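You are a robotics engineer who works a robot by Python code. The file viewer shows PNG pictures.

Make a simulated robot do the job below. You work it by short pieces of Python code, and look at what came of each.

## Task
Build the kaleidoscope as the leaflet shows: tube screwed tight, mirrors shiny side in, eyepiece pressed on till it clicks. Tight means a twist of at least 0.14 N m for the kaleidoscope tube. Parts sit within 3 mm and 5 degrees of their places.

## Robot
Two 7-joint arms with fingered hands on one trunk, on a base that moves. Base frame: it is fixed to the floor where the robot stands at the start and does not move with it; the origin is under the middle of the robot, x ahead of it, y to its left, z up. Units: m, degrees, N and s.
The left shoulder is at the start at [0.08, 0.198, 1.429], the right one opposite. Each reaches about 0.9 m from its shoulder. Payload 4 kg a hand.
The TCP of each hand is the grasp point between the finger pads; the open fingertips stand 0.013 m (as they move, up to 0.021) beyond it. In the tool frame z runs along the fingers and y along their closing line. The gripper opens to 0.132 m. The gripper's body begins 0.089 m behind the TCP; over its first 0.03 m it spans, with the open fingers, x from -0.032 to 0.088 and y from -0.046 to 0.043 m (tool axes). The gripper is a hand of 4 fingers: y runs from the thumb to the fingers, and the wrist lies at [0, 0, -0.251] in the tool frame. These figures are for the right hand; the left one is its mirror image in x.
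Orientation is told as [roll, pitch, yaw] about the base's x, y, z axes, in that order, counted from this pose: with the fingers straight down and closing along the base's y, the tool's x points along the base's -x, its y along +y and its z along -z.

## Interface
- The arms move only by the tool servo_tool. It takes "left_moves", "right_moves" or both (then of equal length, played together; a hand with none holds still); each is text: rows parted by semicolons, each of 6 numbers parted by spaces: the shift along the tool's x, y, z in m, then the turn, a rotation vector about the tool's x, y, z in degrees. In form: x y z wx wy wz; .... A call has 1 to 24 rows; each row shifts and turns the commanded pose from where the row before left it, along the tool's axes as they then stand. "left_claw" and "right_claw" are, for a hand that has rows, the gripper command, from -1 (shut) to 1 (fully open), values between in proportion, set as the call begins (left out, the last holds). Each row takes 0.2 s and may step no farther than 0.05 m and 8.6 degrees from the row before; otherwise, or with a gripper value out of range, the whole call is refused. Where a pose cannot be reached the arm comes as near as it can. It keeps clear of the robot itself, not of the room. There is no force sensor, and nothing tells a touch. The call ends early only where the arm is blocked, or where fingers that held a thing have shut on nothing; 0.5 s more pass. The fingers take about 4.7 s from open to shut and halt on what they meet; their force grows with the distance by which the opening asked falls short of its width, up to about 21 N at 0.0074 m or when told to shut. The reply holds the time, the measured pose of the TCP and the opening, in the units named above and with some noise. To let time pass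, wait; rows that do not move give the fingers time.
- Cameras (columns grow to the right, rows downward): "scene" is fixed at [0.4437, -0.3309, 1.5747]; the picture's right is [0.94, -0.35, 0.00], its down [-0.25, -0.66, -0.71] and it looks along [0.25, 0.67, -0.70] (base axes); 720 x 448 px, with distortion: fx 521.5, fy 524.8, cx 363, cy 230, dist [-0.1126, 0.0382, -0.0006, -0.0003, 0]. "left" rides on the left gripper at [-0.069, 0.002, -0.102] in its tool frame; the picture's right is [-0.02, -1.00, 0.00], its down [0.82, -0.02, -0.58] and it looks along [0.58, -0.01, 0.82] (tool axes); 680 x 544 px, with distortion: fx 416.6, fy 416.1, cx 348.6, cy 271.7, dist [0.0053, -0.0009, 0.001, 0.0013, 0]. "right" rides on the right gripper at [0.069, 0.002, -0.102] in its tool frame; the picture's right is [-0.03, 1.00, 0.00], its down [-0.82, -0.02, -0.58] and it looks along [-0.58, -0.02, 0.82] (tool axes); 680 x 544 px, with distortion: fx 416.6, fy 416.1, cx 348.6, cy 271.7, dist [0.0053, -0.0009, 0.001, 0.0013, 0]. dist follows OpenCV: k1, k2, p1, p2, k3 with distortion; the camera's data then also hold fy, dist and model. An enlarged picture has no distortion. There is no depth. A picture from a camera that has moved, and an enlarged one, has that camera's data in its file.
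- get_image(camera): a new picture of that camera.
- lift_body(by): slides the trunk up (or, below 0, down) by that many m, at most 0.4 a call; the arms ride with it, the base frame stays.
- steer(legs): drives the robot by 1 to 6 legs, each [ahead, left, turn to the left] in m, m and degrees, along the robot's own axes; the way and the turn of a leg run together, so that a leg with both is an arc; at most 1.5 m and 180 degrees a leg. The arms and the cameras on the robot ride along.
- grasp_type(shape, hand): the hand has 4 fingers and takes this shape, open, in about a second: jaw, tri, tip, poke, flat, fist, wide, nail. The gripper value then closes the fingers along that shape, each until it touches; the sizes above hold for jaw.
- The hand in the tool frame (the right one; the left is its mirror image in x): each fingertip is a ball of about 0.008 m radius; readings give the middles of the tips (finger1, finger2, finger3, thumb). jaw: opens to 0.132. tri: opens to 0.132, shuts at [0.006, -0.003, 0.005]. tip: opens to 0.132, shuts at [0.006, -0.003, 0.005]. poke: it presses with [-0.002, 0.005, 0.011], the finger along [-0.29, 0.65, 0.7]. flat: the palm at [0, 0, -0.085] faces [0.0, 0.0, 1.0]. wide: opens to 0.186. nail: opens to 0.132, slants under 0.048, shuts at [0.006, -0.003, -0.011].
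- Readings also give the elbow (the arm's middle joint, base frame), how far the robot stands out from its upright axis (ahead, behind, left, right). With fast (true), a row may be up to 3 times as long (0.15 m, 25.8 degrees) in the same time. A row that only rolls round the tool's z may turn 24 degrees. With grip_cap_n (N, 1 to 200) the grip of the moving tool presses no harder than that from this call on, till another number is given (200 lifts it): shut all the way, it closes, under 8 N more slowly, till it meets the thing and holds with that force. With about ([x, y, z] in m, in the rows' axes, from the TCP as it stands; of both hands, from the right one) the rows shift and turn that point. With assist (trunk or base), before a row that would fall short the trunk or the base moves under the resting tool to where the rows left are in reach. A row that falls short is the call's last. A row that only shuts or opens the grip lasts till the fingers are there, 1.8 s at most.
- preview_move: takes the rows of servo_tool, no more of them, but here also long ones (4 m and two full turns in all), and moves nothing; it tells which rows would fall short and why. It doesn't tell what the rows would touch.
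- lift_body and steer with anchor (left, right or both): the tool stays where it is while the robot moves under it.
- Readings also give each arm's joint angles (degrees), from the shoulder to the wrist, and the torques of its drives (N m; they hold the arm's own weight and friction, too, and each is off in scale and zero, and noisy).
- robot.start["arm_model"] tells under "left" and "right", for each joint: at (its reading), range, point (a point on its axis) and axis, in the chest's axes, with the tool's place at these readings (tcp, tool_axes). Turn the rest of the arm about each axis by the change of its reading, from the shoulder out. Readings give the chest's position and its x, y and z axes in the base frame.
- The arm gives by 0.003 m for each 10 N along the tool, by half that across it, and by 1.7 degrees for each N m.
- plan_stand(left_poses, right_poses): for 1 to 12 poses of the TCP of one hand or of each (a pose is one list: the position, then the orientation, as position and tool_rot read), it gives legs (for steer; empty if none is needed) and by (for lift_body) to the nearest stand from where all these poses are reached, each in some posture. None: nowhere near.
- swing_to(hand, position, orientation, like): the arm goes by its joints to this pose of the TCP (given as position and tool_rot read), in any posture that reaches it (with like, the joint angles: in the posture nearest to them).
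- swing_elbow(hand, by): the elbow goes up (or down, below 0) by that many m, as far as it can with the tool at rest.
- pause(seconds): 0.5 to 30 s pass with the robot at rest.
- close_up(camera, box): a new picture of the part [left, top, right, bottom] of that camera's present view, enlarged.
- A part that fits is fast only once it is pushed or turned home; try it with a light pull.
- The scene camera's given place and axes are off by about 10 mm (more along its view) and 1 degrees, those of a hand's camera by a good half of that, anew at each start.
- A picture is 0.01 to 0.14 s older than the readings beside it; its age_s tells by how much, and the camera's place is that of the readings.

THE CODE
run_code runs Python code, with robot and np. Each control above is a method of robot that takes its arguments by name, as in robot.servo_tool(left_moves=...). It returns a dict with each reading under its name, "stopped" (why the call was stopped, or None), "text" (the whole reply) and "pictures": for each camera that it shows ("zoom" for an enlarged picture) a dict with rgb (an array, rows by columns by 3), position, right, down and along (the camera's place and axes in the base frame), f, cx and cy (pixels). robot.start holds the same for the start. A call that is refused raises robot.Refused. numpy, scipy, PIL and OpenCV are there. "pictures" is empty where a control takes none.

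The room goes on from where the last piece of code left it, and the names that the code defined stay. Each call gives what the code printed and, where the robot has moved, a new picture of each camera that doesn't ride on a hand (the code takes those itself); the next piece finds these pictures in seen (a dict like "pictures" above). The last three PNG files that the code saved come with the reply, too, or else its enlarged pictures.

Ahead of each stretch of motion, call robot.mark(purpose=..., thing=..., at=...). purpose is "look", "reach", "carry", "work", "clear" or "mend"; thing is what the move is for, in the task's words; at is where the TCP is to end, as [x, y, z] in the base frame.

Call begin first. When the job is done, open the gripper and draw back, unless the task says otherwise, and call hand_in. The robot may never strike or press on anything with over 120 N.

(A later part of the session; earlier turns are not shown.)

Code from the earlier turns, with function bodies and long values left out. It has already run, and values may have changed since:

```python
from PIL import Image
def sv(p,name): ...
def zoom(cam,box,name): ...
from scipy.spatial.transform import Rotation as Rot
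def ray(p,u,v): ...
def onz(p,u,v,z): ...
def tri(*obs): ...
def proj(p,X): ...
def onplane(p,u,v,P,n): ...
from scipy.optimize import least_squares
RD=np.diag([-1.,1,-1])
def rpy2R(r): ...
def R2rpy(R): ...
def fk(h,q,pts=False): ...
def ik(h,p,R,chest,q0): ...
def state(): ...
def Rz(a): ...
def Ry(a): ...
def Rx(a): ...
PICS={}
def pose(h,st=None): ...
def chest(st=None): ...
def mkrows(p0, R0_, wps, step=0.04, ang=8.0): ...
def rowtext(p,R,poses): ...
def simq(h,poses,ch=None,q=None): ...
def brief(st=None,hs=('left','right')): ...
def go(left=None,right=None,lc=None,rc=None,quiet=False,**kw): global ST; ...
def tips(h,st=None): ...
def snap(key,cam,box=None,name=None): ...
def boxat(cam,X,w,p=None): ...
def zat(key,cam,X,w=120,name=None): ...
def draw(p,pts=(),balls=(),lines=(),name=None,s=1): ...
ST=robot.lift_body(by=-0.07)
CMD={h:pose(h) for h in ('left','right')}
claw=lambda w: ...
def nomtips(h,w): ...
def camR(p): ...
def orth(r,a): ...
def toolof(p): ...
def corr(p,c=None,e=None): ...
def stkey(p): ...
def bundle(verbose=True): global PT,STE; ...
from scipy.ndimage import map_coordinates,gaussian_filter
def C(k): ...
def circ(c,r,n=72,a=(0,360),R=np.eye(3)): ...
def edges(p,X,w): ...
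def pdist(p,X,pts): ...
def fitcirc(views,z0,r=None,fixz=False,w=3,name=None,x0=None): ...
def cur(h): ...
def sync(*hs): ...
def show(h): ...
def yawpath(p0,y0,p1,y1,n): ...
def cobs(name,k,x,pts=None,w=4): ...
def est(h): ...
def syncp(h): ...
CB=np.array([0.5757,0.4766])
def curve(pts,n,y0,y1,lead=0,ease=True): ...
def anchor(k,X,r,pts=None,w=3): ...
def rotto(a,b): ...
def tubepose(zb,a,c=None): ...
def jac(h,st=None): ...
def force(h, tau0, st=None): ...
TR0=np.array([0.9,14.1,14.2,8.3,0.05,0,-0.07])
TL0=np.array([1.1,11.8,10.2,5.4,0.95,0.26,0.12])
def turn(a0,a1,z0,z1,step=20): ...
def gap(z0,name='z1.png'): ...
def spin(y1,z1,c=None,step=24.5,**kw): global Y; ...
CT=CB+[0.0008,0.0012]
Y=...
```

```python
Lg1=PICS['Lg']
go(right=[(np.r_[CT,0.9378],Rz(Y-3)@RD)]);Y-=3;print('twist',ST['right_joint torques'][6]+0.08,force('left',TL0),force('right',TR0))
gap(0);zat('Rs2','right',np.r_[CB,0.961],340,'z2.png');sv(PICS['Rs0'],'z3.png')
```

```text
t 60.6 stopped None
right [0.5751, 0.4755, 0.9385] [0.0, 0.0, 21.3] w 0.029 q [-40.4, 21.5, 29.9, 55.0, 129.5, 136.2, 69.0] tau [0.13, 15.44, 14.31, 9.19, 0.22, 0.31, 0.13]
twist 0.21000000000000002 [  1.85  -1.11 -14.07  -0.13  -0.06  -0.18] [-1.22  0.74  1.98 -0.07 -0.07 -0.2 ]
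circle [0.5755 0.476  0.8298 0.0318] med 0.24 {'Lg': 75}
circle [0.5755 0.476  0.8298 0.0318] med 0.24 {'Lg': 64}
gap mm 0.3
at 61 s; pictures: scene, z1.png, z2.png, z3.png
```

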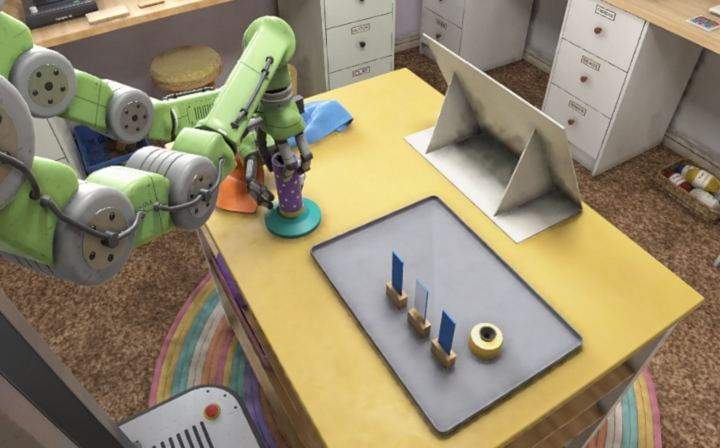

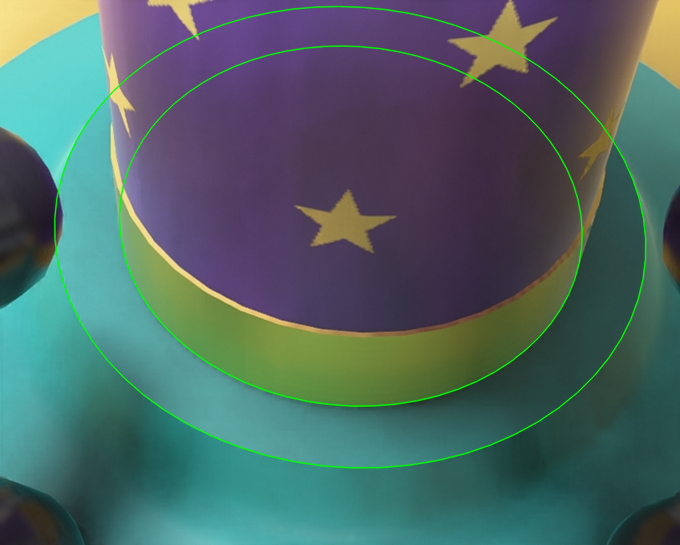

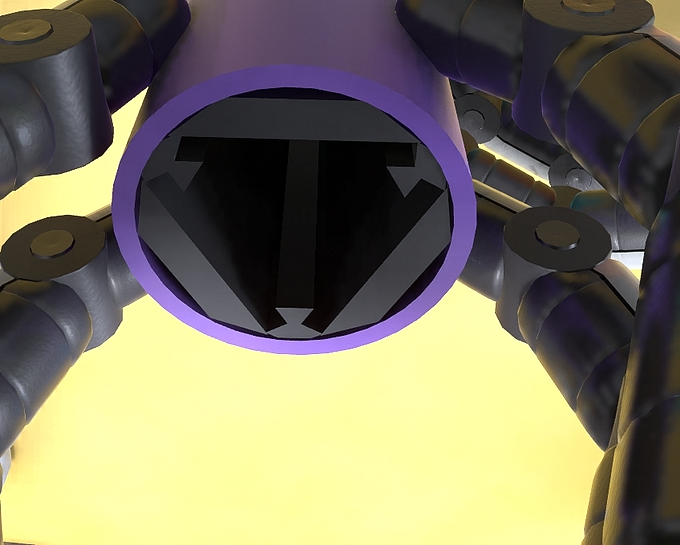

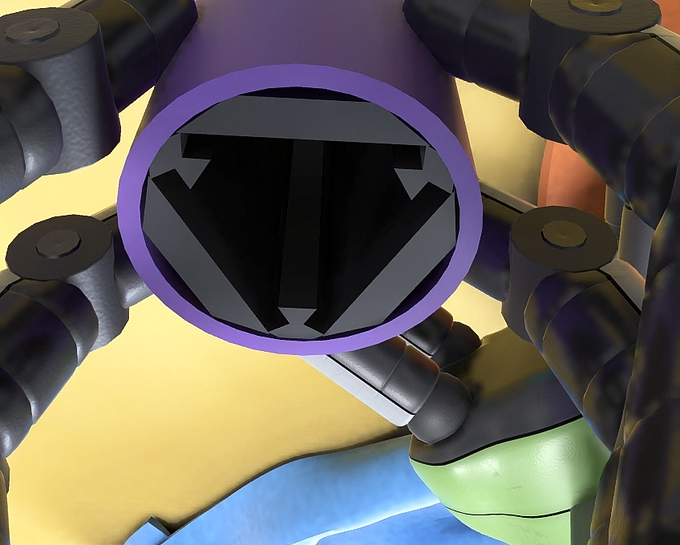

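```python
go(right=[(np.r_[CT,0.9378],Rz(Y-4)@RD)]);Y-=4;print('twist',ST['right_joint torques'][6]+0.08,force('left',TL0),force('right',TR0))
gap(0);zat('Rs3','right',np.r_[CB,0.961],340,'z2.png')
a=np.asarray(Lg1['rgb']).astype(int);b=np.asarray(PICS['Lg']['rgb']).astype(int);Image.fromarray(np.clip(128+4*(a-b),0,255).astype(np.uint8)).save('z3.png')
```

```text
t 61.0 stopped None
right [0.5752, 0.4757, 0.9384] [0.0, -0.1, 17.6] w 0.0289 q [-40.5, 21.9, 29.2, 55.4, 129.3, 136.3, 72.6] tau [0.05, 16.44, 14.57, 9.09, 0.33, 0.13, 0.19]
twist 0.27 [  1.42  -1.34 -13.46  -0.15  -0.12  -0.08] [ 0.    2.93  1.23 -0.1  -0.01 -0.26]
circle [0.5755 0.4761 0.8298 0.0318] med 0.19 {'Lg': 71}
circle [0.5755 0.4761 0.8298 0.0318] med 0.24 {'Lg': 64}
gap mm 0.3
at 61 s; pictures: scene, z1.png, z2.png, z3.png
```

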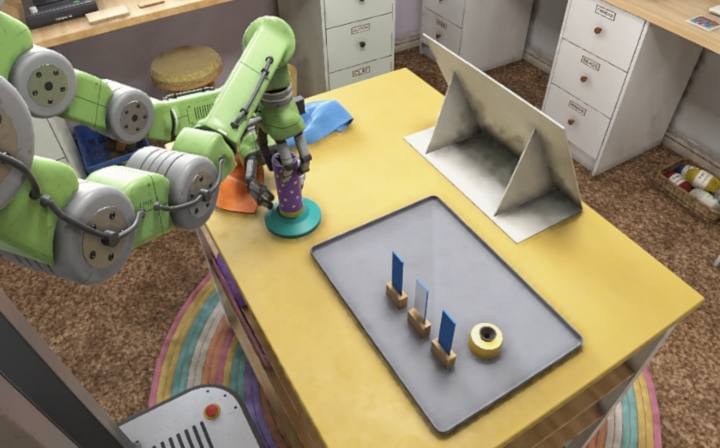

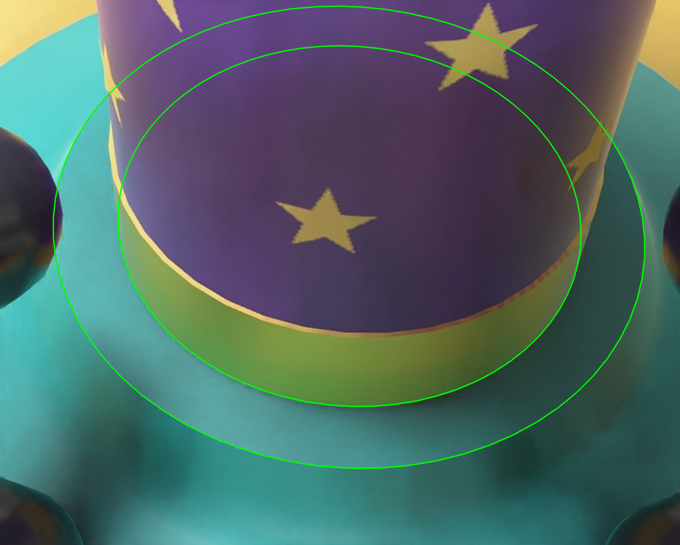

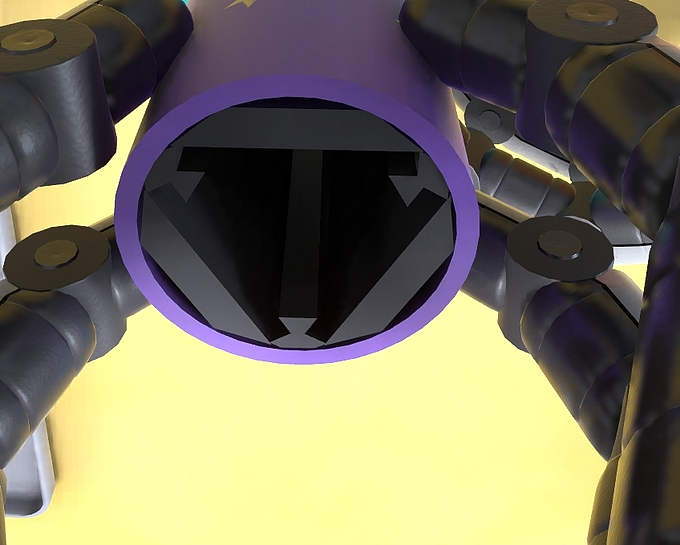

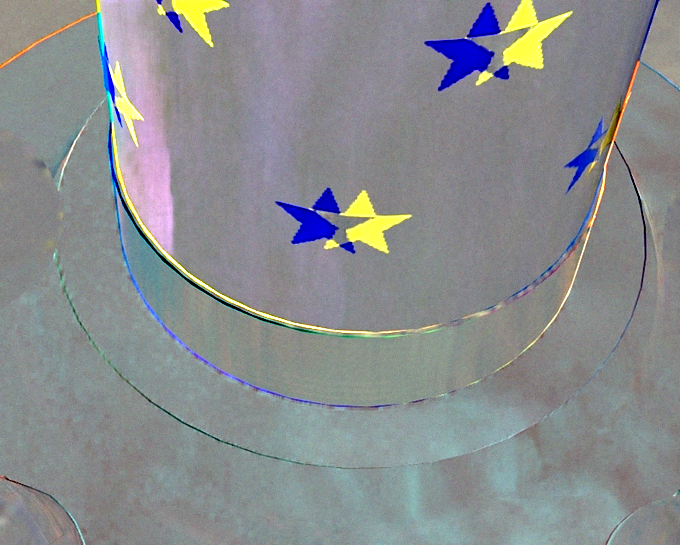

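```python
robot.mark(purpose='clear',thing='kaleidoscope tube',at=[0.5765,0.4778,0.99])
go(right=[CMD['right']],rc=claw(0.046),quiet=True)
zat('Rs4','right',np.r_[CB,0.961],340,'z1.png')
M={i:np.mean([PT['m%d%s'%(i,s)] for s in ('nr','nl','fr','fl')],0) for i in (1,2,3)};print(M)
robot.mark(purpose='reach',thing='mirror',at=[float(M[1][0]),float(M[1][1]),0.9225])
p0=CMD['right'][0];YM=100.6
pr=[(p0+[0,0,0.03],CMD['right'][1])]+curve([p0+[0,0,0.03],p0+[0.008,-0.02,0.062],[0.66,0.28,0.99],[M[1][0],M[1][1],0.945]],10,Y,YM);Y=YM
go(right=pr);show('right');print(force('left',TL0))
snap('R15','right',None,'right.png');zat('S15t','scene',np.r_[CB,0.961],120,'z2.png');
```

```text
{1: array([0.6955, 0.2005, 0.9246]), 2: array([0.7084, 0.1319, 0.9247]), 3: array([0.7215, 0.0632, 0.9244])}
t 65.8 stopped None
right [0.6933, 0.2004, 0.945] [0.3, -0.5, 100.9] w 0.0462 q [-5.1, -2.8, 65.1, 41.4, 132.0, 132.5, -43.3] tau [0.43, 10.9, 13.5, 8.13, -0.03, -0.06, -0.05]
right cam-derived [0.694  0.1998 0.9463] [  0.33  -0.44 100.8 ] cmd [0.6955 0.2005 0.945 ] [  0.    0.  100.6]
[  0.35  -2.03 -11.42  -0.01  -0.05  -0.07]
at 66 s; pictures: scene, z1.png, right.png, z2.png
```

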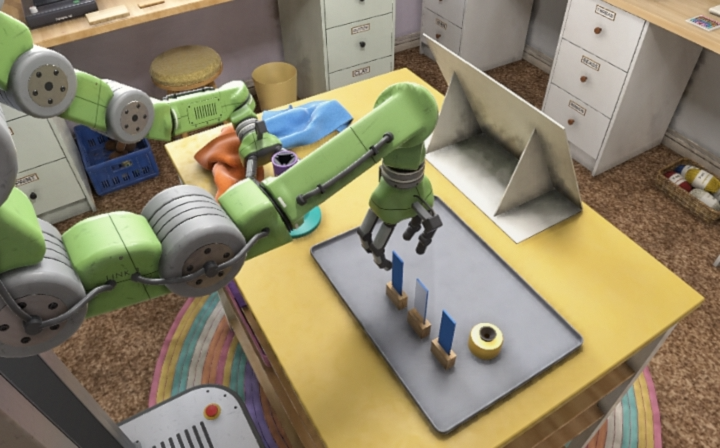

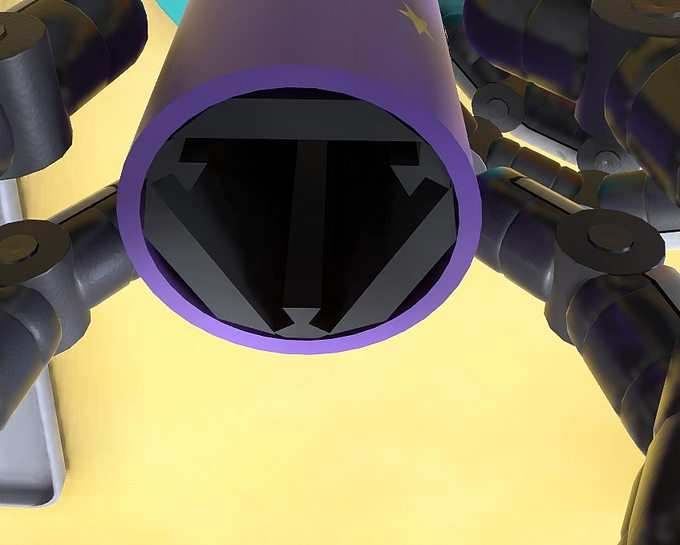

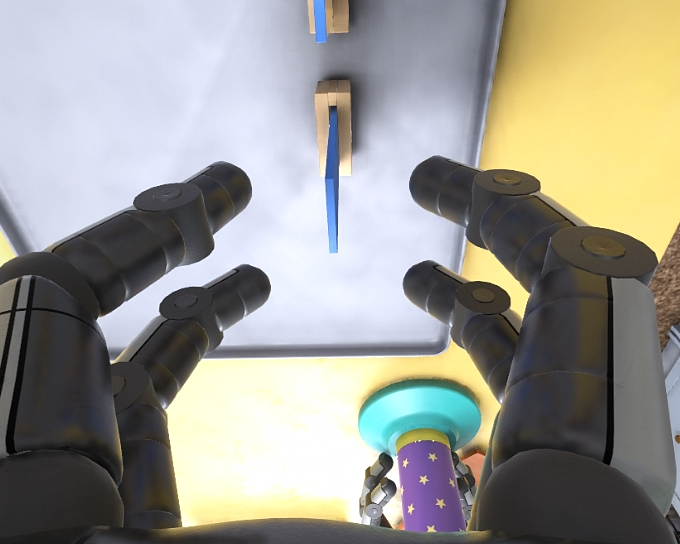

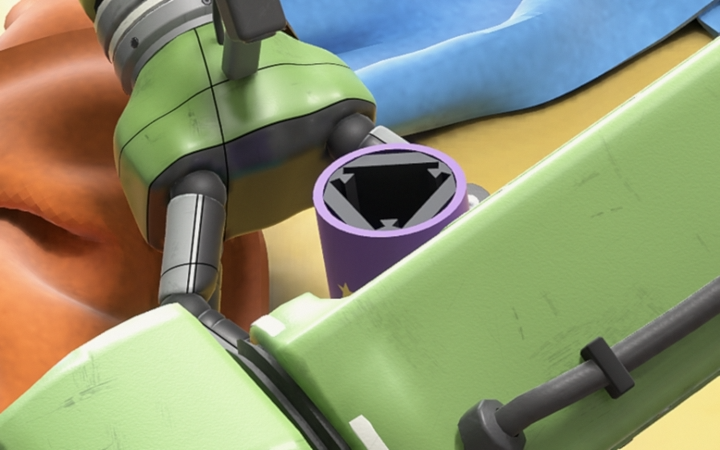

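```python
snap('R15m','right',[275,168,388,258],'z1.png');snap('R15f','right',[170,140,500,404],'z2.png');zat('S15m','scene',M[1]+[0,0,0.01],120,'z3.png');
```

```text
at 66 s; pictures: z1.png, z2.png, z3.png
```

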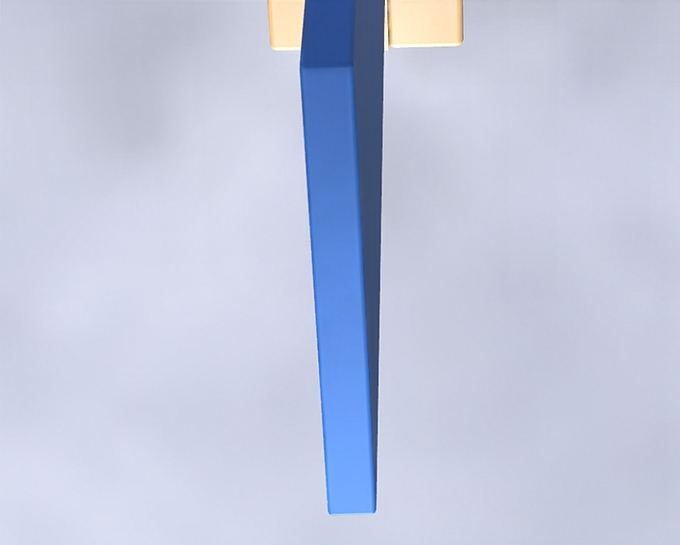

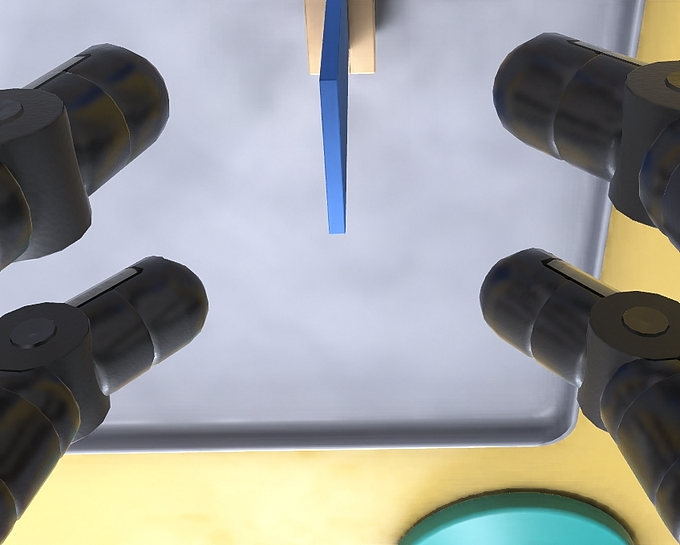

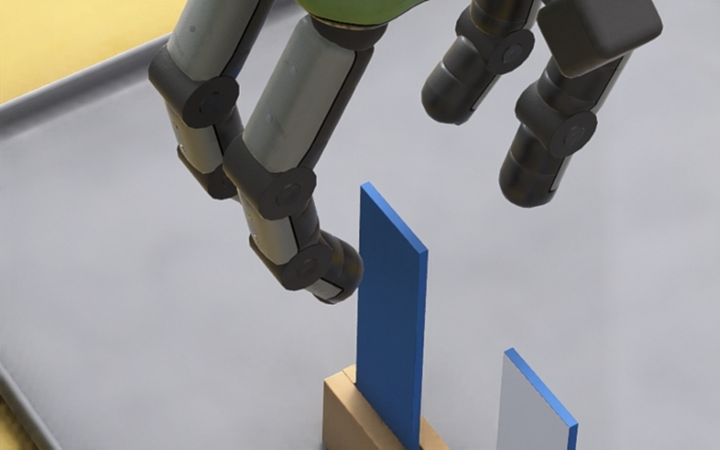

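```python
q=C('R15m');tp,tR=toolof(PICS['R15m'])
cs=[(300,67),(353,66),(328,514),(375,513)];ss=[(428,250),(420,254),(368,182),(360,185)]
A=np.array([onz(q,*c,0.9245) for c in cs]);print(A,A.mean(0),np.linalg.norm(A[0]-A[2]),np.linalg.norm(A[0]-A[1]))
B=np.array([tri((q,*c),(C('S15m'),*s))[0] for c,s in zip(cs,ss)]);print(B)
d=A[2:].mean(0)-A[:2].mean(0);print('yaw',np.degrees(np.arctan2(d[1],d[0])),'rel',A.mean(0)-tp)
T=nomtips('right',0.0462)@tR.T+tp;print(proj(C('R15f'),T),proj(C('S15m'),T))
for a,b in [((551,91),(336,277)),((158,304),(447,98)),((110,102),(526,181))]:
    X,e=tri((C('R15f'),*a),(C('S15m'),*b));print(tR.T@(X-tp),e[0])
draw(C('R15f'),balls=[(x,0.008) for x in T],name='z1.png');
```

```text
[[0.6991 0.1869 0.9245]
 [0.6962 0.1864 0.9245]
 [0.6937 0.216  0.9245]
 [0.6908 0.2155 0.9245]] [0.6949 0.2012 0.9245] 0.029642559746941317 0.002947593890036733
[[0.6993 0.1864 0.9249]
 [0.6965 0.1856 0.9254]
 [0.6938 0.2157 0.9246]
 [0.6909 0.2147 0.9255]]
yaw 100.49335232228658 rel [ 0.0009  0.0014 -0.0218]
[[547.6717  93.2486]
 [528.2925 295.6844]
 [157.4183 302.4833]
 [114.352  103.8615]] [[332.1287 268.5092]
 [260.5561 182.0674]
 [449.5675  96.6501]
 [524.0755 178.6694]]
[0.0189 0.0313 0.0062] 0.0010863600544159591
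[-0.0206 -0.0321  0.0082] 0.00015319467491312658
[ 0.0172 -0.0326  0.0076] 3.6344732504404904e-06
at 66 s; pictures: z1.png
```

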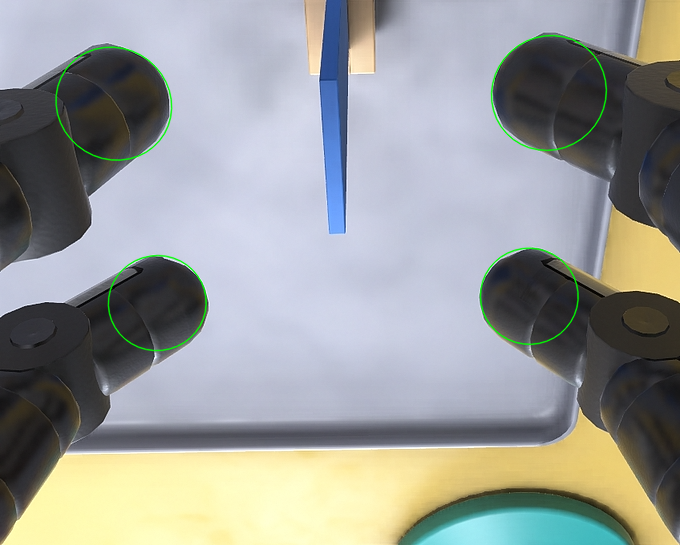

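```python
RM=Rz(YM)@RD;p1=CMD['right'][0]+[0.0009,0.0012,-0.0242]
go(right=mkrows(*CMD['right'],[(p1,RM,3),(p1,RM,1)]),rc=claw(0.014));show('right')
def mirror_top(i,name='z1.png'):
    p=zat('Rm','right',M[i]+Rz(Y)@[0,-0.0065,0],170);tp,tR=toolof(p)
    c=[M[i]+Rz(YM)@[a*0.015,b*0.0015,0] for a,b in ((-1,-1),(-1,1),(1,1),(1,-1),(-1,-1))]
    draw(C('Rm'),lines=[c],name=name);print(proj(C('Rm'),np.array(c[:4])).round(0).tolist())
mirror_top(1);zat('Sm','scene',M[1]+[0,0,0.0],120,'z2.png');
```

```text
t 67.0 stopped None
right [0.6948, 0.2008, 0.9219] [0.1, -0.3, 100.6] w 0.0164 q [-5.2, -2.1, 60.8, 42.5, 134.7, 128.1, -40.2] tau [0.67, 10.74, 13.43, 7.89, 0.0, 0.0, -0.05]
right cam-derived [0.6953 0.2006 0.9224] [  0.2   -0.4  100.67] cmd [0.6964 0.2017 0.9208] [  0.    0.  100.6]
[[334.0, 31.0], [376.0, 30.0], [394.0, 361.0], [357.0, 362.0]]
at 67 s; pictures: scene, z1.png, z2.png
```

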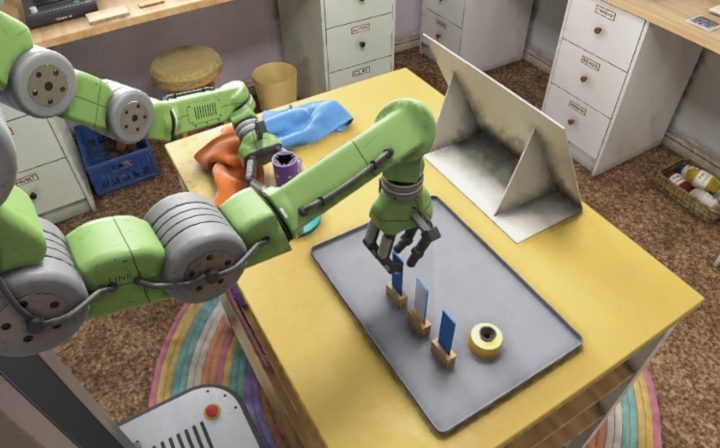

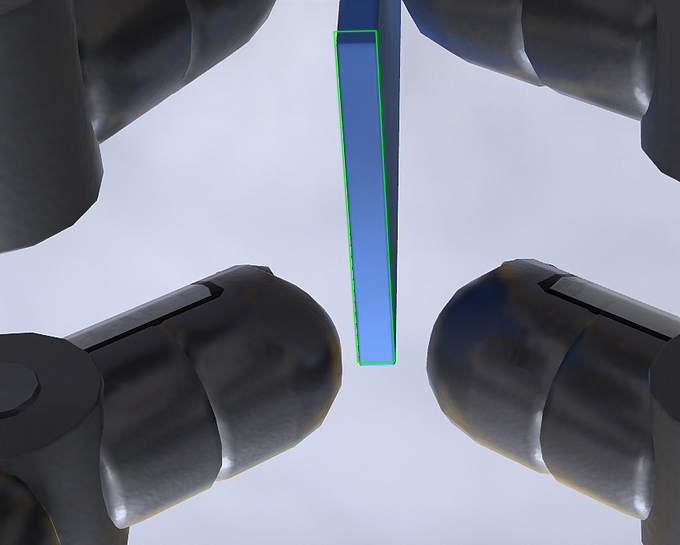

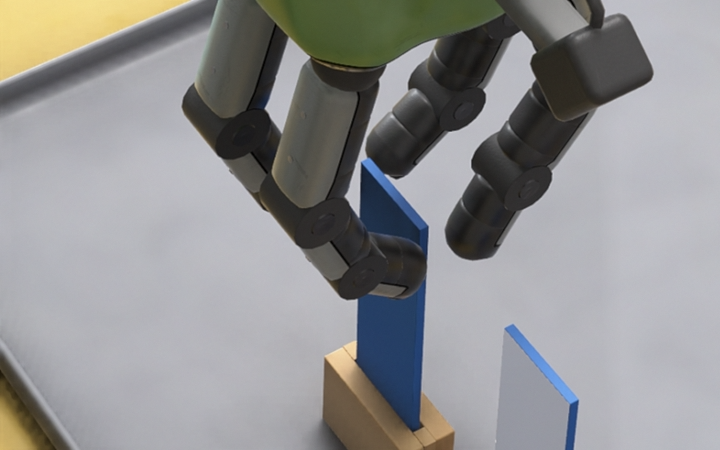

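```python
p1=CMD['right'][0]+[-0.0001,0.0005,0]
go(right=[(p1,RM),(p1,RM)],rc=-1,grip_cap_n=8);show('right');print(ST['right_fingertips'])
snap('R16f','right',[215,130,465,330],'z1.png');zat('Sm','scene',M[1]+[0,0,-0.02],120,'z2.png');
```

```text
t 68.3 stopped None
right [0.6951, 0.201, 0.9214] [0.2, -0.3, 100.6] w 0.0002 q [-5.2, -1.9, 60.6, 42.4, 134.8, 127.9, -40.0] tau [0.69, 10.98, 13.46, 8.08, 0.0, 0.04, -0.07]
right cam-derived [0.6953 0.1998 0.9215] [  0.24  -0.28 100.57] cmd [0.6963 0.2022 0.9208] [  0.    0.  100.6]
[[0.0177, 0.0048, 0.0049], [-0.0183, 0.0061, 0.0051], [-0.0177, -0.0057, 0.0052], [0.0189, -0.0069, 0.0058]]
at 68 s; pictures: scene, z1.png, z2.png
```

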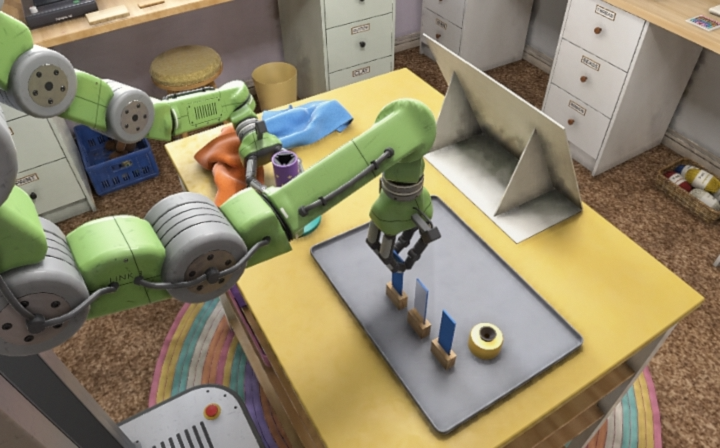

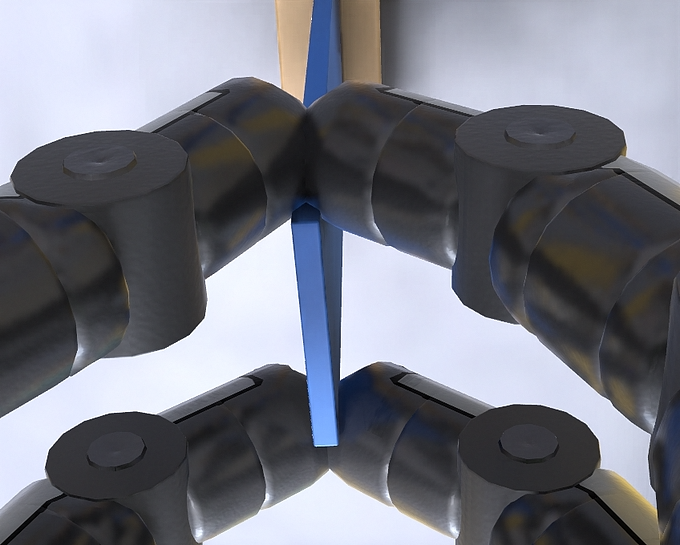

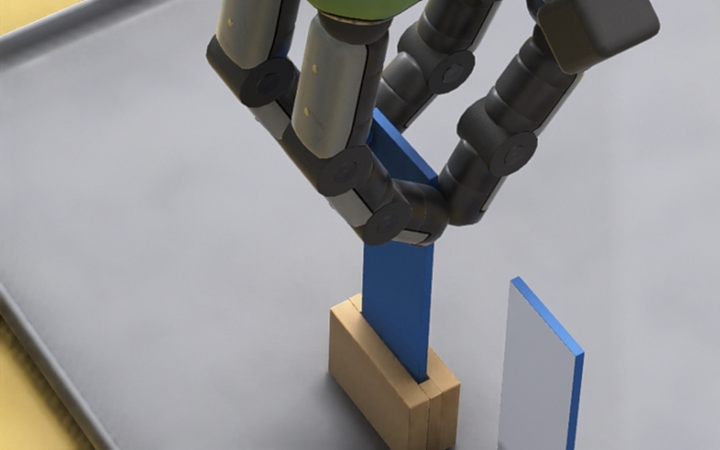

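```python
S6=np.array([PT['s'+k] for k in 'ABCDEF']);c6=S6.mean(0);print('centre',c6-PT['tube'],'a',[np.linalg.norm((S6[i]+S6[i+1])/2-c6).round(5) for i in (0,2,4)],'len',[np.linalg.norm(S6[i]-S6[i+1]).round(5) for i in (0,2,4)])
tt=fitcirc({'S15t':[(313,195),(392,143),(468,186),(390,237)],'Rs4':[(117,205),(483,210),(300,354),(300,64)]},0.961,r=0.0244,w=2)
A=np.array([onz(C('Rs4'),*c,tt[2]) for c in [(184,137),(419,142),(451,187),(329,333),(276,333),(151,181)]]);c=A.mean(0);print(c)
for i in (0,2,4):
    m=(A[i]+A[i+1])/2-c;d=A[i+1]-A[i];print(np.degrees(np.arctan2(m[1],m[0]))%360,(np.degrees(np.arctan2(d[1],d[0]))+90)%360,np.linalg.norm(m),np.linalg.norm(d))
```

```text
centre [-0.0001  0.     -0.0004] a [np.float64(0.01362), np.float64(0.01364), np.float64(0.01373)] len [np.float64(0.031), np.float64(0.03099), np.float64(0.03099)]
circle [0.5756 0.476  0.9604 0.0244] med 0.3 {'S15t': 119, 'Rs4': 114}
[0.5751 0.4762 0.9604]
193.9893081659518 194.3417615005797 0.013516775664774988 0.029309809168486512
74.43169829880449 74.37395065240382 0.013418320278801524 0.03104609593078329
314.570033177305 314.08680348133066 0.013557768090910824 0.03117638274463819
at 68 s; pictures: none, as the robot has not moved
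```

```python
TOP=np.array([0.5755,0.4762,0.9604]);PHI=194.3
def slotc(phi): return TOP+Rz(phi)@[0.01183,0,0]
p0=CMD['right'][0];tg=slotc(PHI)+[0.0008,0.001,0.122]
pr=[(p0+[0,0,z],RM) for z in (0.008,0.022,0.042)]+curve([p0+[0,0,0.042],p0+[-0.008,0.025,0.10],[0.635,0.34,1.088],tg],11,YM,104.4)
print(robot.preview_move(right_moves=rowtext(*CMD['right'],pr))['text']);print(simq('right',pr)[-4:])
```

```text
every row is in reach
right fingertips at the last pose, as now bent (base frame): [[0.564, 0.455, 1.079], [0.554, 0.489, 1.079], [0.566, 0.492, 1.079], [0.576, 0.457, 1.079]]
[(array([-32.,   5.,  85.,  27., 111., 159., -40.]), np.float64(0.0)), (array([-36.,   8.,  81.,  28., 111., 159., -36.]), np.float64(0.0)), (array([-39.,  11.,  77.,  29., 112., 158., -33.]), np.float64(0.0)), (array([-41.,  13.,  74.,  30., 112., 158., -31.]), np.float64(0.0))]
at 68 s; pictures: scene
```

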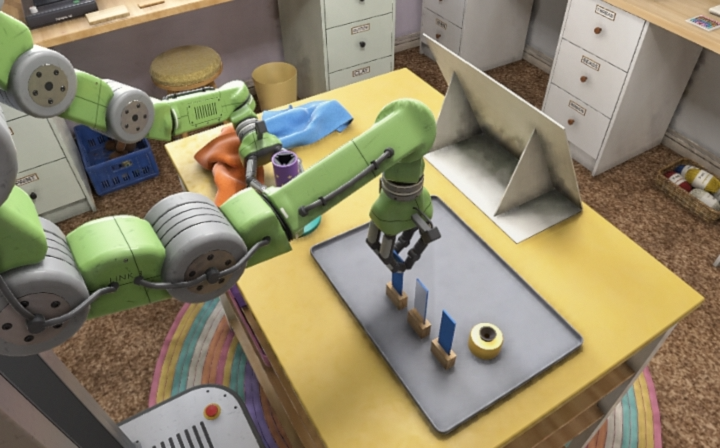

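```python
robot.mark(purpose='carry',thing='mirror',at=[float(tg[0]),float(tg[1]),0.977])
go(right=pr);Y=104.4;show('right')
snap('R17','right',None,'right.png');zat('Rh','right',TOP+Rz(Y)@[0,-0.004,0],130,'z1.png');zat('Sh','scene',TOP+[0.005,0,0.03],120,'z2.png');
```

```text
t 71.9 stopped None
right [0.5647, 0.4724, 1.0839] [0.2, 0.0, 104.3] w 0.0001 q [-40.8, 16.6, 75.1, 20.7, 119.6, 149.2, -23.5] tau [0.9, 13.37, 13.27, 7.93, 0.03, 0.02, -0.07]
right cam-derived [0.5637 0.471  1.0827] [  0.27  -0.05 104.34] cmd [0.5648 0.4743 1.0824] [  0.    0.  104.4]
at 72 s; pictures: scene, right.png, z1.png, z2.png
```

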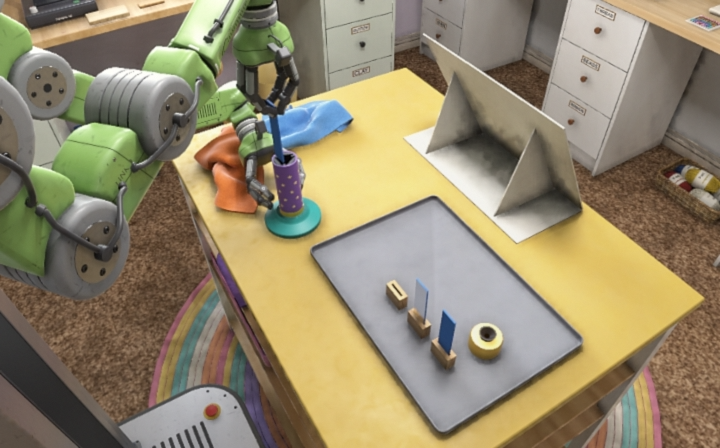

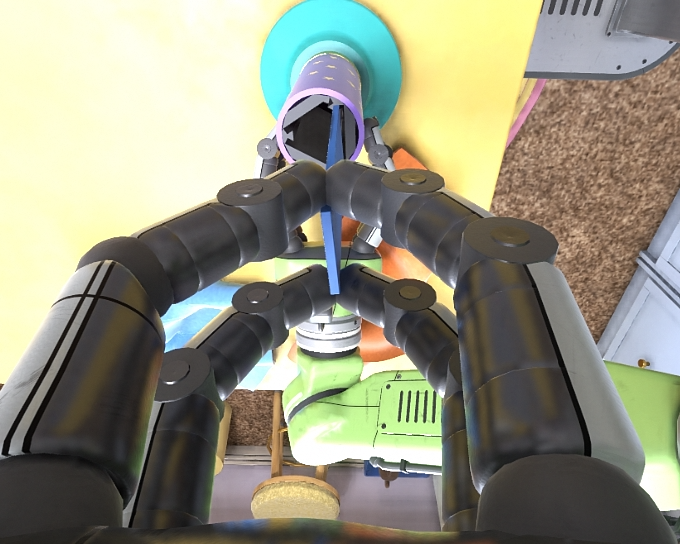

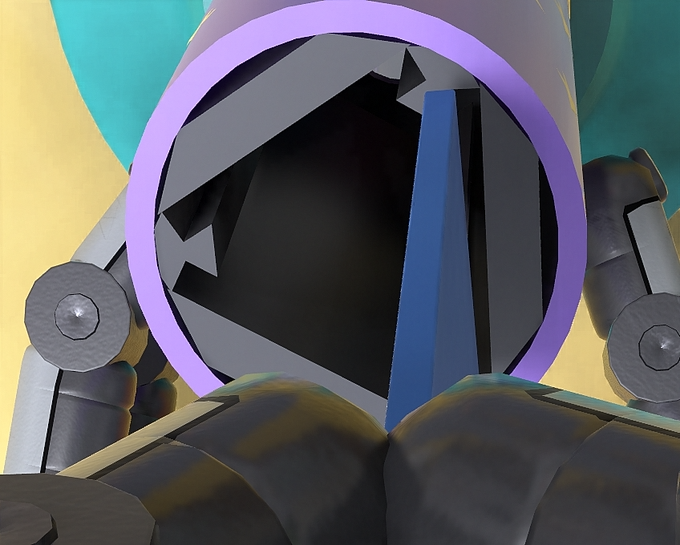

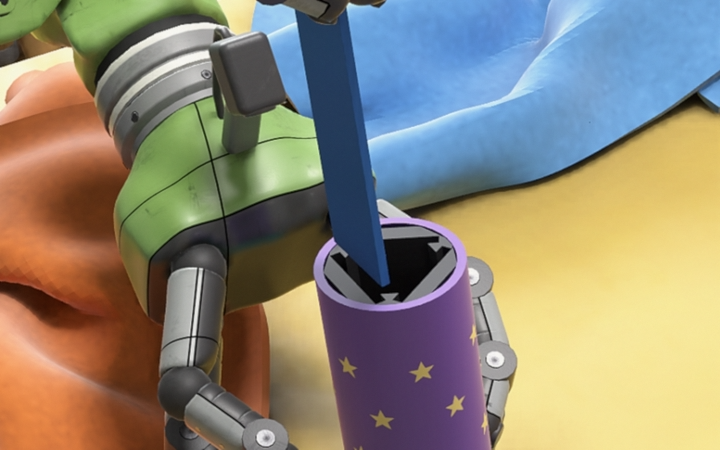

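```python
zat('Rt','right',cur('right')[0]+Rz(Y)@[0.003,-0.0065,0],170,'z3.png')
def seg(a,b,n=40,t=(0.04,0.96)): return np.array(a)+(np.array(b)-a)*np.linspace(*t,n)[:,None]
def tubelines(phi=None,top=None):
    phi=PHI if phi is None else phi;top=TOP if top is None else top;L=[circ(top,0.0244,160),circ(top,0.02135,160)]
    for k in range(3):
        R=Rz(phi+120*k);L.append(seg(top+R@[0.01366,-0.0155,0],top+R@[0.01366,0.0155,0],40))
    return L
def shifted(p,d):
    q=dict(p);q['position']=p['position']+d;return q
def anchor_top(k,ws=(7,3,2),d0=None,pts=None):
    p=PICS[k];STE.pop(stkey(p),None);q0=C(k);x=np.zeros(4)
    if d0 is not None: x[:3]=d0
    im=gaussian_filter(np.asarray(p['rgb']).astype(float),(1.5,1.5,0));G=np.minimum(np.sqrt((np.gradient(im,axis=0)**2+np.gradient(im,axis=1)**2).sum(2)),14);X=np.vstack(tubelines());uv=proj(q0,X);best=(-1,)
    for du in range(-36,37,2):
        for dv in range(-36,37,2):
            s=map_coordinates(G,[uv[:,1]+dv,uv[:,0]+du],order=0).sum()
            if s>best[0]: best=(s,du,dv)
    c=proj(q0,TOP)[0];x[:3]=TOP-onz(q0,c[0]+best[1],c[1]+best[2],TOP[2])
    for w in (3,2):
        D=[edges(shifted(q0,x[:3]),L,w) for L in tubelines(PHI+x[3])]
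        f=lambda x:np.concatenate([pdist(shifted(q0,x[:3]),L,d) for L,d in zip(tubelines(PHI+x[3]),D) if len(d)]+[[x[2]/0.0001]])
        s=least_squares(f,x,x_scale=[1e-3]*3+[1],loss='soft_l1');x=s.x
    STE[stkey(p)]=np.r_[camR(p).T@x[:3],0,0,0];print('anchor',k,x[:3]*1000,'dphi',x[3].round(2),'med',np.median(np.abs(s.fun)).round(2))
HW,HT=0.0149,0.0015
def mpt(x,w,t,z):
    # x: bottom centre(3), tilt rotvec x,y (deg), yaw, length ; w=-1 near the hand camera, t=+1 tool +y
    R=Rot.from_rotvec(np.radians([x[3],x[4],0])).as_matrix()@Rz(x[5]);return x[:3]+R@np.array([w*HW,t*HT,z*x[6]])
def fitmirror(pts,lines,L=None,name='z1.png',show_=('Rh','Sh')):
    Q={k:C(k) for k in {a[0] for a in pts+lines}|set(show_)};tp=cur('right')[0];x=np.r_[tp-[0,0,0.114],0,0,Y,L or 0.117]
    def f(x,D=None):
        r=[(proj(Q[k],mpt(x,*m))[0]-uv)/0.7 for k,m,uv in pts]+[[(x[6]-L)/1e-5 if L else 0,x[3]/5,x[4]/5]]
        if D: r+=[pdist(Q[k],seg(mpt(x,*a),mpt(x,*b),20),d)/1.5 for (k,a,b),d in zip(lines,D) if len(d)]
        return np.concatenate(r)
    x=least_squares(f,x,x_scale=[1e-3]*3+[1]*3+[1e-3]).x
    for w in (3,2):
        D=[edges(Q[k],seg(mpt(x,*a),mpt(x,*b),20),w) for k,a,b in lines]
        s=least_squares(lambda x:f(x,D),x,x_scale=[1e-3]*3+[1]*3+[1e-3],loss='soft_l1');x=s.x
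    print('mirror',x.round(5),'res',(s.fun[:2*len(pts)]*.7).round(1),[len(d) for d in D])
    E=[[mpt(x,w,t,z) for w,t in ((-1,-1),(-1,1),(1,1),(1,-1),(-1,-1))] for z in (0,1)]+[[mpt(x,w,t,0),mpt(x,w,t,1)] for w in (-1,1) for t in (-1,1)]
    ims=[draw(Q[k],lines=E+tubelines()) for k in show_];H=max(i.shape[0] for i in ims);Image.fromarray(np.hstack([np.pad(i,((0,H-i.shape[0]),(0,0),(0,0))) for i in ims])).save(name)
    return x
def sloterr(x,phi):
    e=Rz(phi).T@(x[:3]-slotc(phi))*1000;dy=(x[5]-phi)%180-90;print('outward %.2f along %.2f height %.2f mm; yaw err %.2f; tilt about radial/width'%(*e,dy),(Rz(phi).T@[x[3],x[4],0])[:2]);return dy
anchor_top('Rh');anchor_top('Sh')
```

```text
anchor Rh [ 1.2345  0.1688 -0.1005] dphi 0.12 med 0.27
anchor Sh [-0.  0.  0.] dphi 0.0 med 0.25
at 72 s; pictures: z3.png
```

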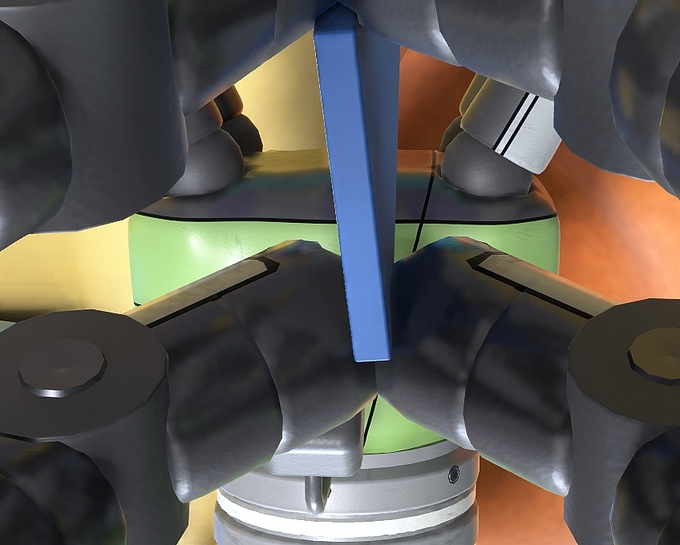

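```python
_ls=least_squares
def least_squares(f,x0,**kw):
    x0=np.array(x0,float)
    if 'bounds' in kw or 'x_scale' not in kw: return _ls(f,x0,**kw)
    sc=np.broadcast_to(np.array(kw.pop('x_scale'),float),x0.shape);kw.pop('diff_step',None)
    s=_ls(lambda y:f(x0+(y-1)*sc),np.ones_like(x0),diff_step=1e-4,**kw);s.x=x0+(s.x-1)*sc;s.jac=s.jac/sc;return s
anchor_top('Rh');anchor_top('Sh')
pts=[('Rh',(-1,-1,0),(425,91)),('Rh',(-1,1,0),(454,90)),('Sh',(-1,1,0),(381,287)),('Sh',(-1,-1,0),(389,285)),('Sh',(1,1,0),(336,241)),('Rt',(-1,-1,1),(313,33)),('Rt',(-1,1,1),(356,31)),('Rt',(1,-1,1),(354,362)),('Rt',(1,1,1),(391,361))]
lines=[('Rh',(-1,-1,0),(-1,-1,0.55)),('Sh',(-1,-1,0),(-1,-1,0.8)),('Sh',(1,1,0),(1,1,0.7)),('Sh',(-1,1,0),(1,1,0)),('Rt',(-1,-1,1),(1,-1,1)),('Rh',(-1,1,0),(.9,1,0))]
x=fitmirror(pts,lines);dy=sloterr(x,PHI)
```

```text
anchor Rh [ 1.2345  0.1688 -0.1005] dphi 0.12 med 0.27
anchor Sh [-0.0989  0.1288 -0.0485] dphi -0.1 med 0.48
mirror [  0.5659   0.4716   0.9669   0.0141  -0.3221 106.7281   0.1196] res [-0.6  0.4  0.7 -0.9  0.4 -0.   0.6 -1.7 -2.1  0.2 -0.1  0.3 -0.9 -0.5 -0.   0.7 -0.1 -0.4] [20, 19, 20, 20, 20, 19]
outward -1.35 along 2.12 height 6.46 mm; yaw err 2.43; tilt about radial/width [0.0659 0.3156]
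at 72 s; pictures: z1.png
```

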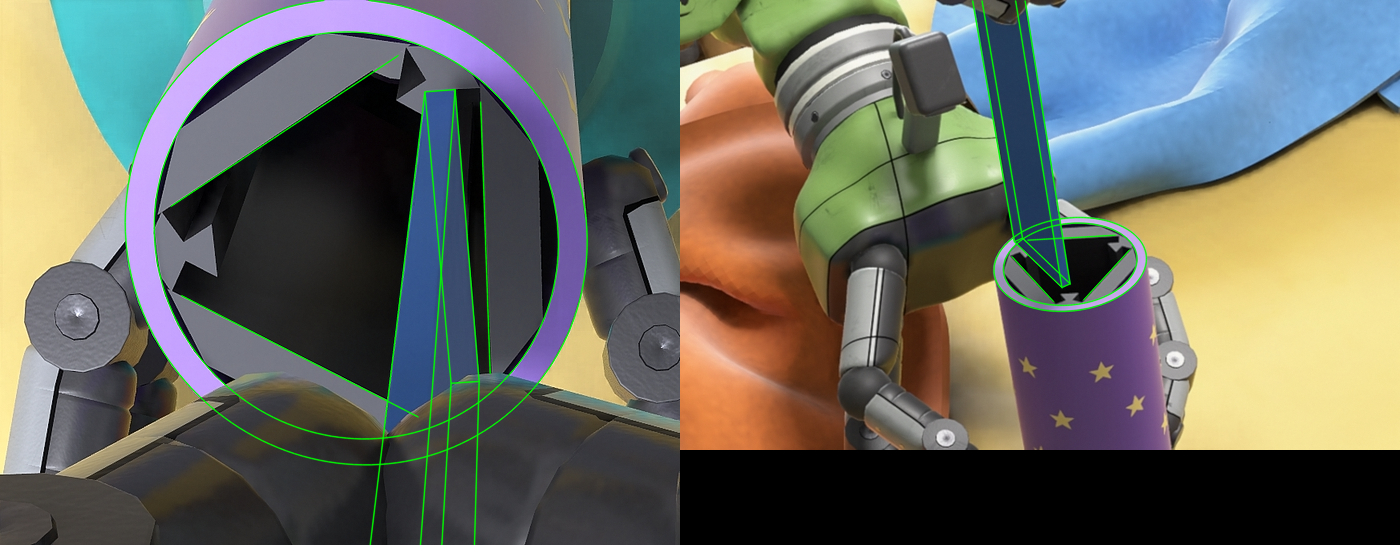

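```python
def inhand(x):
    global XH
    q=C('Rh');R=np.array([q['right'],q['down'],q['along']]).T;Rm=Rot.from_rotvec(np.radians([x[3],x[4],0])).as_matrix()@Rz(x[5]);XH=(R.T@(x[:3]-q['position']),R.T@Rm,x[6])
def align(x,phi,h,tilt=False,n=2,**kw):
    global Y
    dy=(x[5]-phi)%180-90;Rc=Rz(-dy)@(Rot.from_rotvec(-np.radians([x[3],x[4],0])).as_matrix() if tilt else np.eye(3))
    p,R=CMD['right'];tp=mpt(x,0,0,0.975);p1=p+(slotc(phi)+[0,0,h]+Rc@(tp-x[:3]))-tp
    go(right=mkrows(p,R,[(p1,Rc@R,n)]),**kw);Y-=dy
def remeasure(phi,lines,ws=(5,3,2),name='z1.png'):
    zat('Rh','right',TOP+Rz(Y)@[0,-0.004,0]*0,135,'z2.png');zat('Sh','scene',TOP+[0.005,0,0.03],120,'z3.png');zat('Rt','right',cur('right')[0]+Rz(Y)@[0.001,-0.0065,0],190)
    anchor_top('Rh');anchor_top('Sh');q=C('Rh');R=np.array([q['right'],q['down'],q['along']]).T;Rm=R@XH[1];z=Rm[:,2];rv=np.degrees([-z[1],z[0]])
    x0=np.r_[q['position']+R@XH[0],rv,Y+(np.degrees(np.arctan2(Rm[1,0],Rm[0,0]))-Y+180)%360-180,XH[2]];x=x0.copy();Q={k:C(k) for k in ('Rh','Sh','Rt')}
    for w in ws:
        D=[edges(Q[k],seg(mpt(x,*a),mpt(x,*b),20),w) for k,a,b in lines]
        f=lambda x:np.concatenate([pdist(Q[k],seg(mpt(x,*a),mpt(x,*b),20),d)/1.5 for (k,a,b),d in zip(lines,D) if len(d)]+[(x-x0)/[.001,.001,.001,1,1,1,1e-5]])
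        x=least_squares(f,x,x_scale=[1e-3]*3+[1]*3+[1e-3],loss='soft_l1').x
    print('shift in hand',((x-x0)*[1000,1000,1000,1,1,1,1000]).round(2),[len(d) for d in D]);sloterr(x,phi)
    E=[[mpt(x,w,t,z) for w,t in ((-1,-1),(-1,1),(1,1),(1,-1),(-1,-1))] for z in (0,1)]+[[mpt(x,w,t,0),mpt(x,w,t,1)] for w in (-1,1) for t in (-1,1)]
    ims=[draw(Q[k],lines=E+tubelines()) for k in ('Rh','Sh')];H=max(i.shape[0] for i in ims);Image.fromarray(np.hstack([np.pad(i,((0,H-i.shape[0]),(0,0),(0,0))) for i in ims])).save(name)
    return x
lines1=lines+[('Rh',(-1,-1,0),(-1,1,0)),('Rt',(1,-1,1),(1,1,1))]
inhand(x);align(x,PHI,0.0017);x=remeasure(PHI,lines1)
```

```text
t 72.7 stopped None
right [0.563, 0.4739, 1.0783] [0.0, 0.1, 101.8] w 0.0 q [-41.2, 16.2, 73.8, 22.4, 119.7, 149.0, -20.5] tau [0.84, 13.98, 13.42, 7.82, -0.04, 0.06, -0.06]
anchor Rh [-0.2309  0.0616 -0.197 ] dphi 0.29 med 0.48
anchor Sh [-0.1161  0.1367 -0.0449] dphi -0.0 med 0.48
shift in hand [-0.14  0.02  0.18  0.1   0.06  0.02  0.  ] [20, 19, 20, 19, 20, 19, 20, 20]
outward -0.55 along -0.15 height 1.82 mm; yaw err -0.07; tilt about radial/width [0.0895 0.5657]
at 73 s; pictures: scene, z2.png, z3.png, z1.png
```

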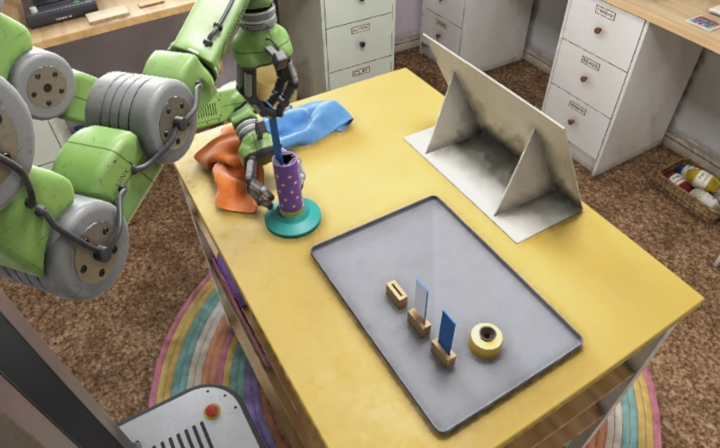

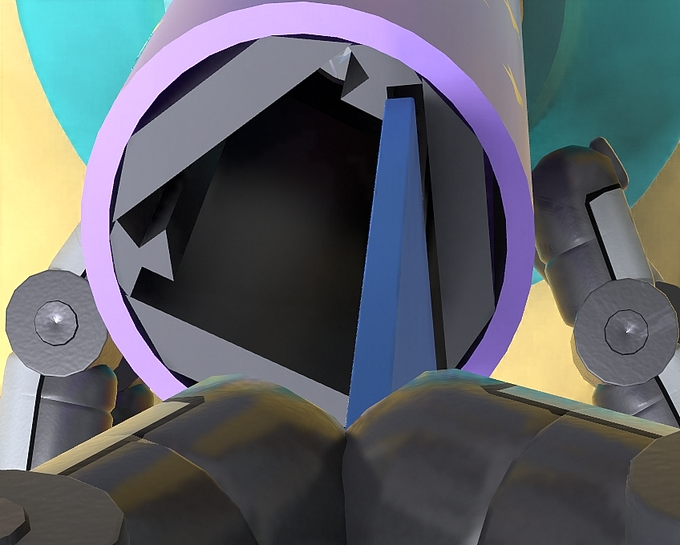

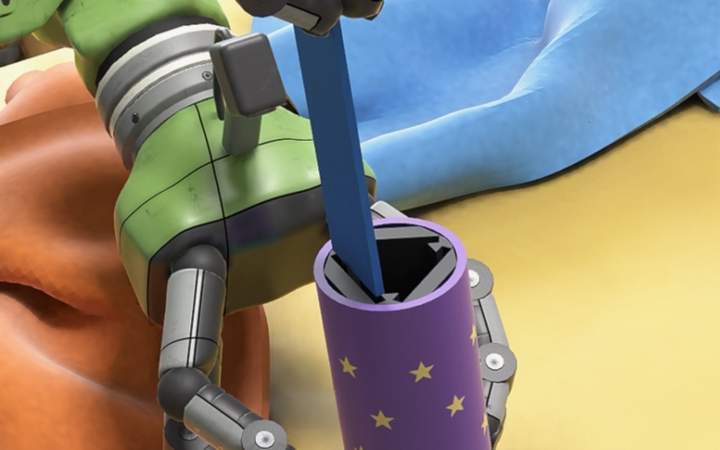

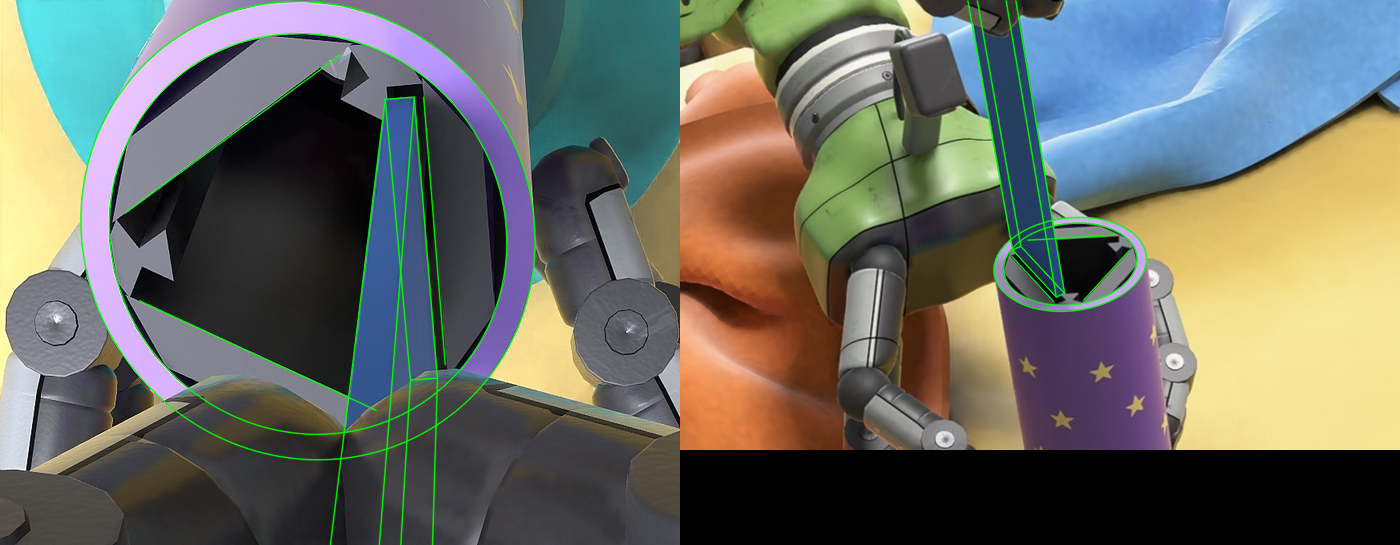

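```python
def dip(x,phi,depth=0.004):
    p,R=CMD['right'];d=slotc(phi)-x[:3];a=p+d*[1,1,0.3];go(right=[(a,R),(a,R),(p+d+[0,0,-0.001],R),(p+d+[0,0,-depth],R)])
inhand(x);dip(x,PHI)
lines2=[('Rh',(-1,-1,0.1),(-1,-1,0.55)),('Sh',(-1,-1,0.12),(-1,-1,0.8)),('Sh',(1,1,0.1),(1,1,0.7)),('Rt',(-1,-1,1),(1,-1,1)),('Rt',(1,-1,1),(1,1,1))]
x=remeasure(PHI,lines2);print(force('right',np.array([0.85,13.7,13.35,7.9,0,0.04,-0.065])))
```

```text
t 74.0 stopped None
right [0.5621, 0.4735, 1.0737] [0.0, 0.1, 101.8] w 0.0 q [-41.3, 15.7, 73.2, 23.3, 120.1, 148.4, -19.9] tau [0.88, 13.61, 13.9, 7.8, -0.01, 0.01, -0.1]
anchor Rh [-0.6068 -1.9255 -0.7513] dphi -0.01 med 0.33
anchor Sh [-0.0926  0.1856 -0.0517] dphi -0.12 med 0.5
shift in hand [ 0.15 -0.35  0.26 -0.07 -0.07 -0.04  0.  ] [20, 20, 20, 20, 20]
outward 0.30 along -0.28 height -3.13 mm; yaw err -0.14; tilt about radial/width [0.1384 0.5217]
[-0.08 -0.32  0.39  0.02 -0.01  0.04]
at 74 s; pictures: scene, z2.png, z3.png, z1.png
```

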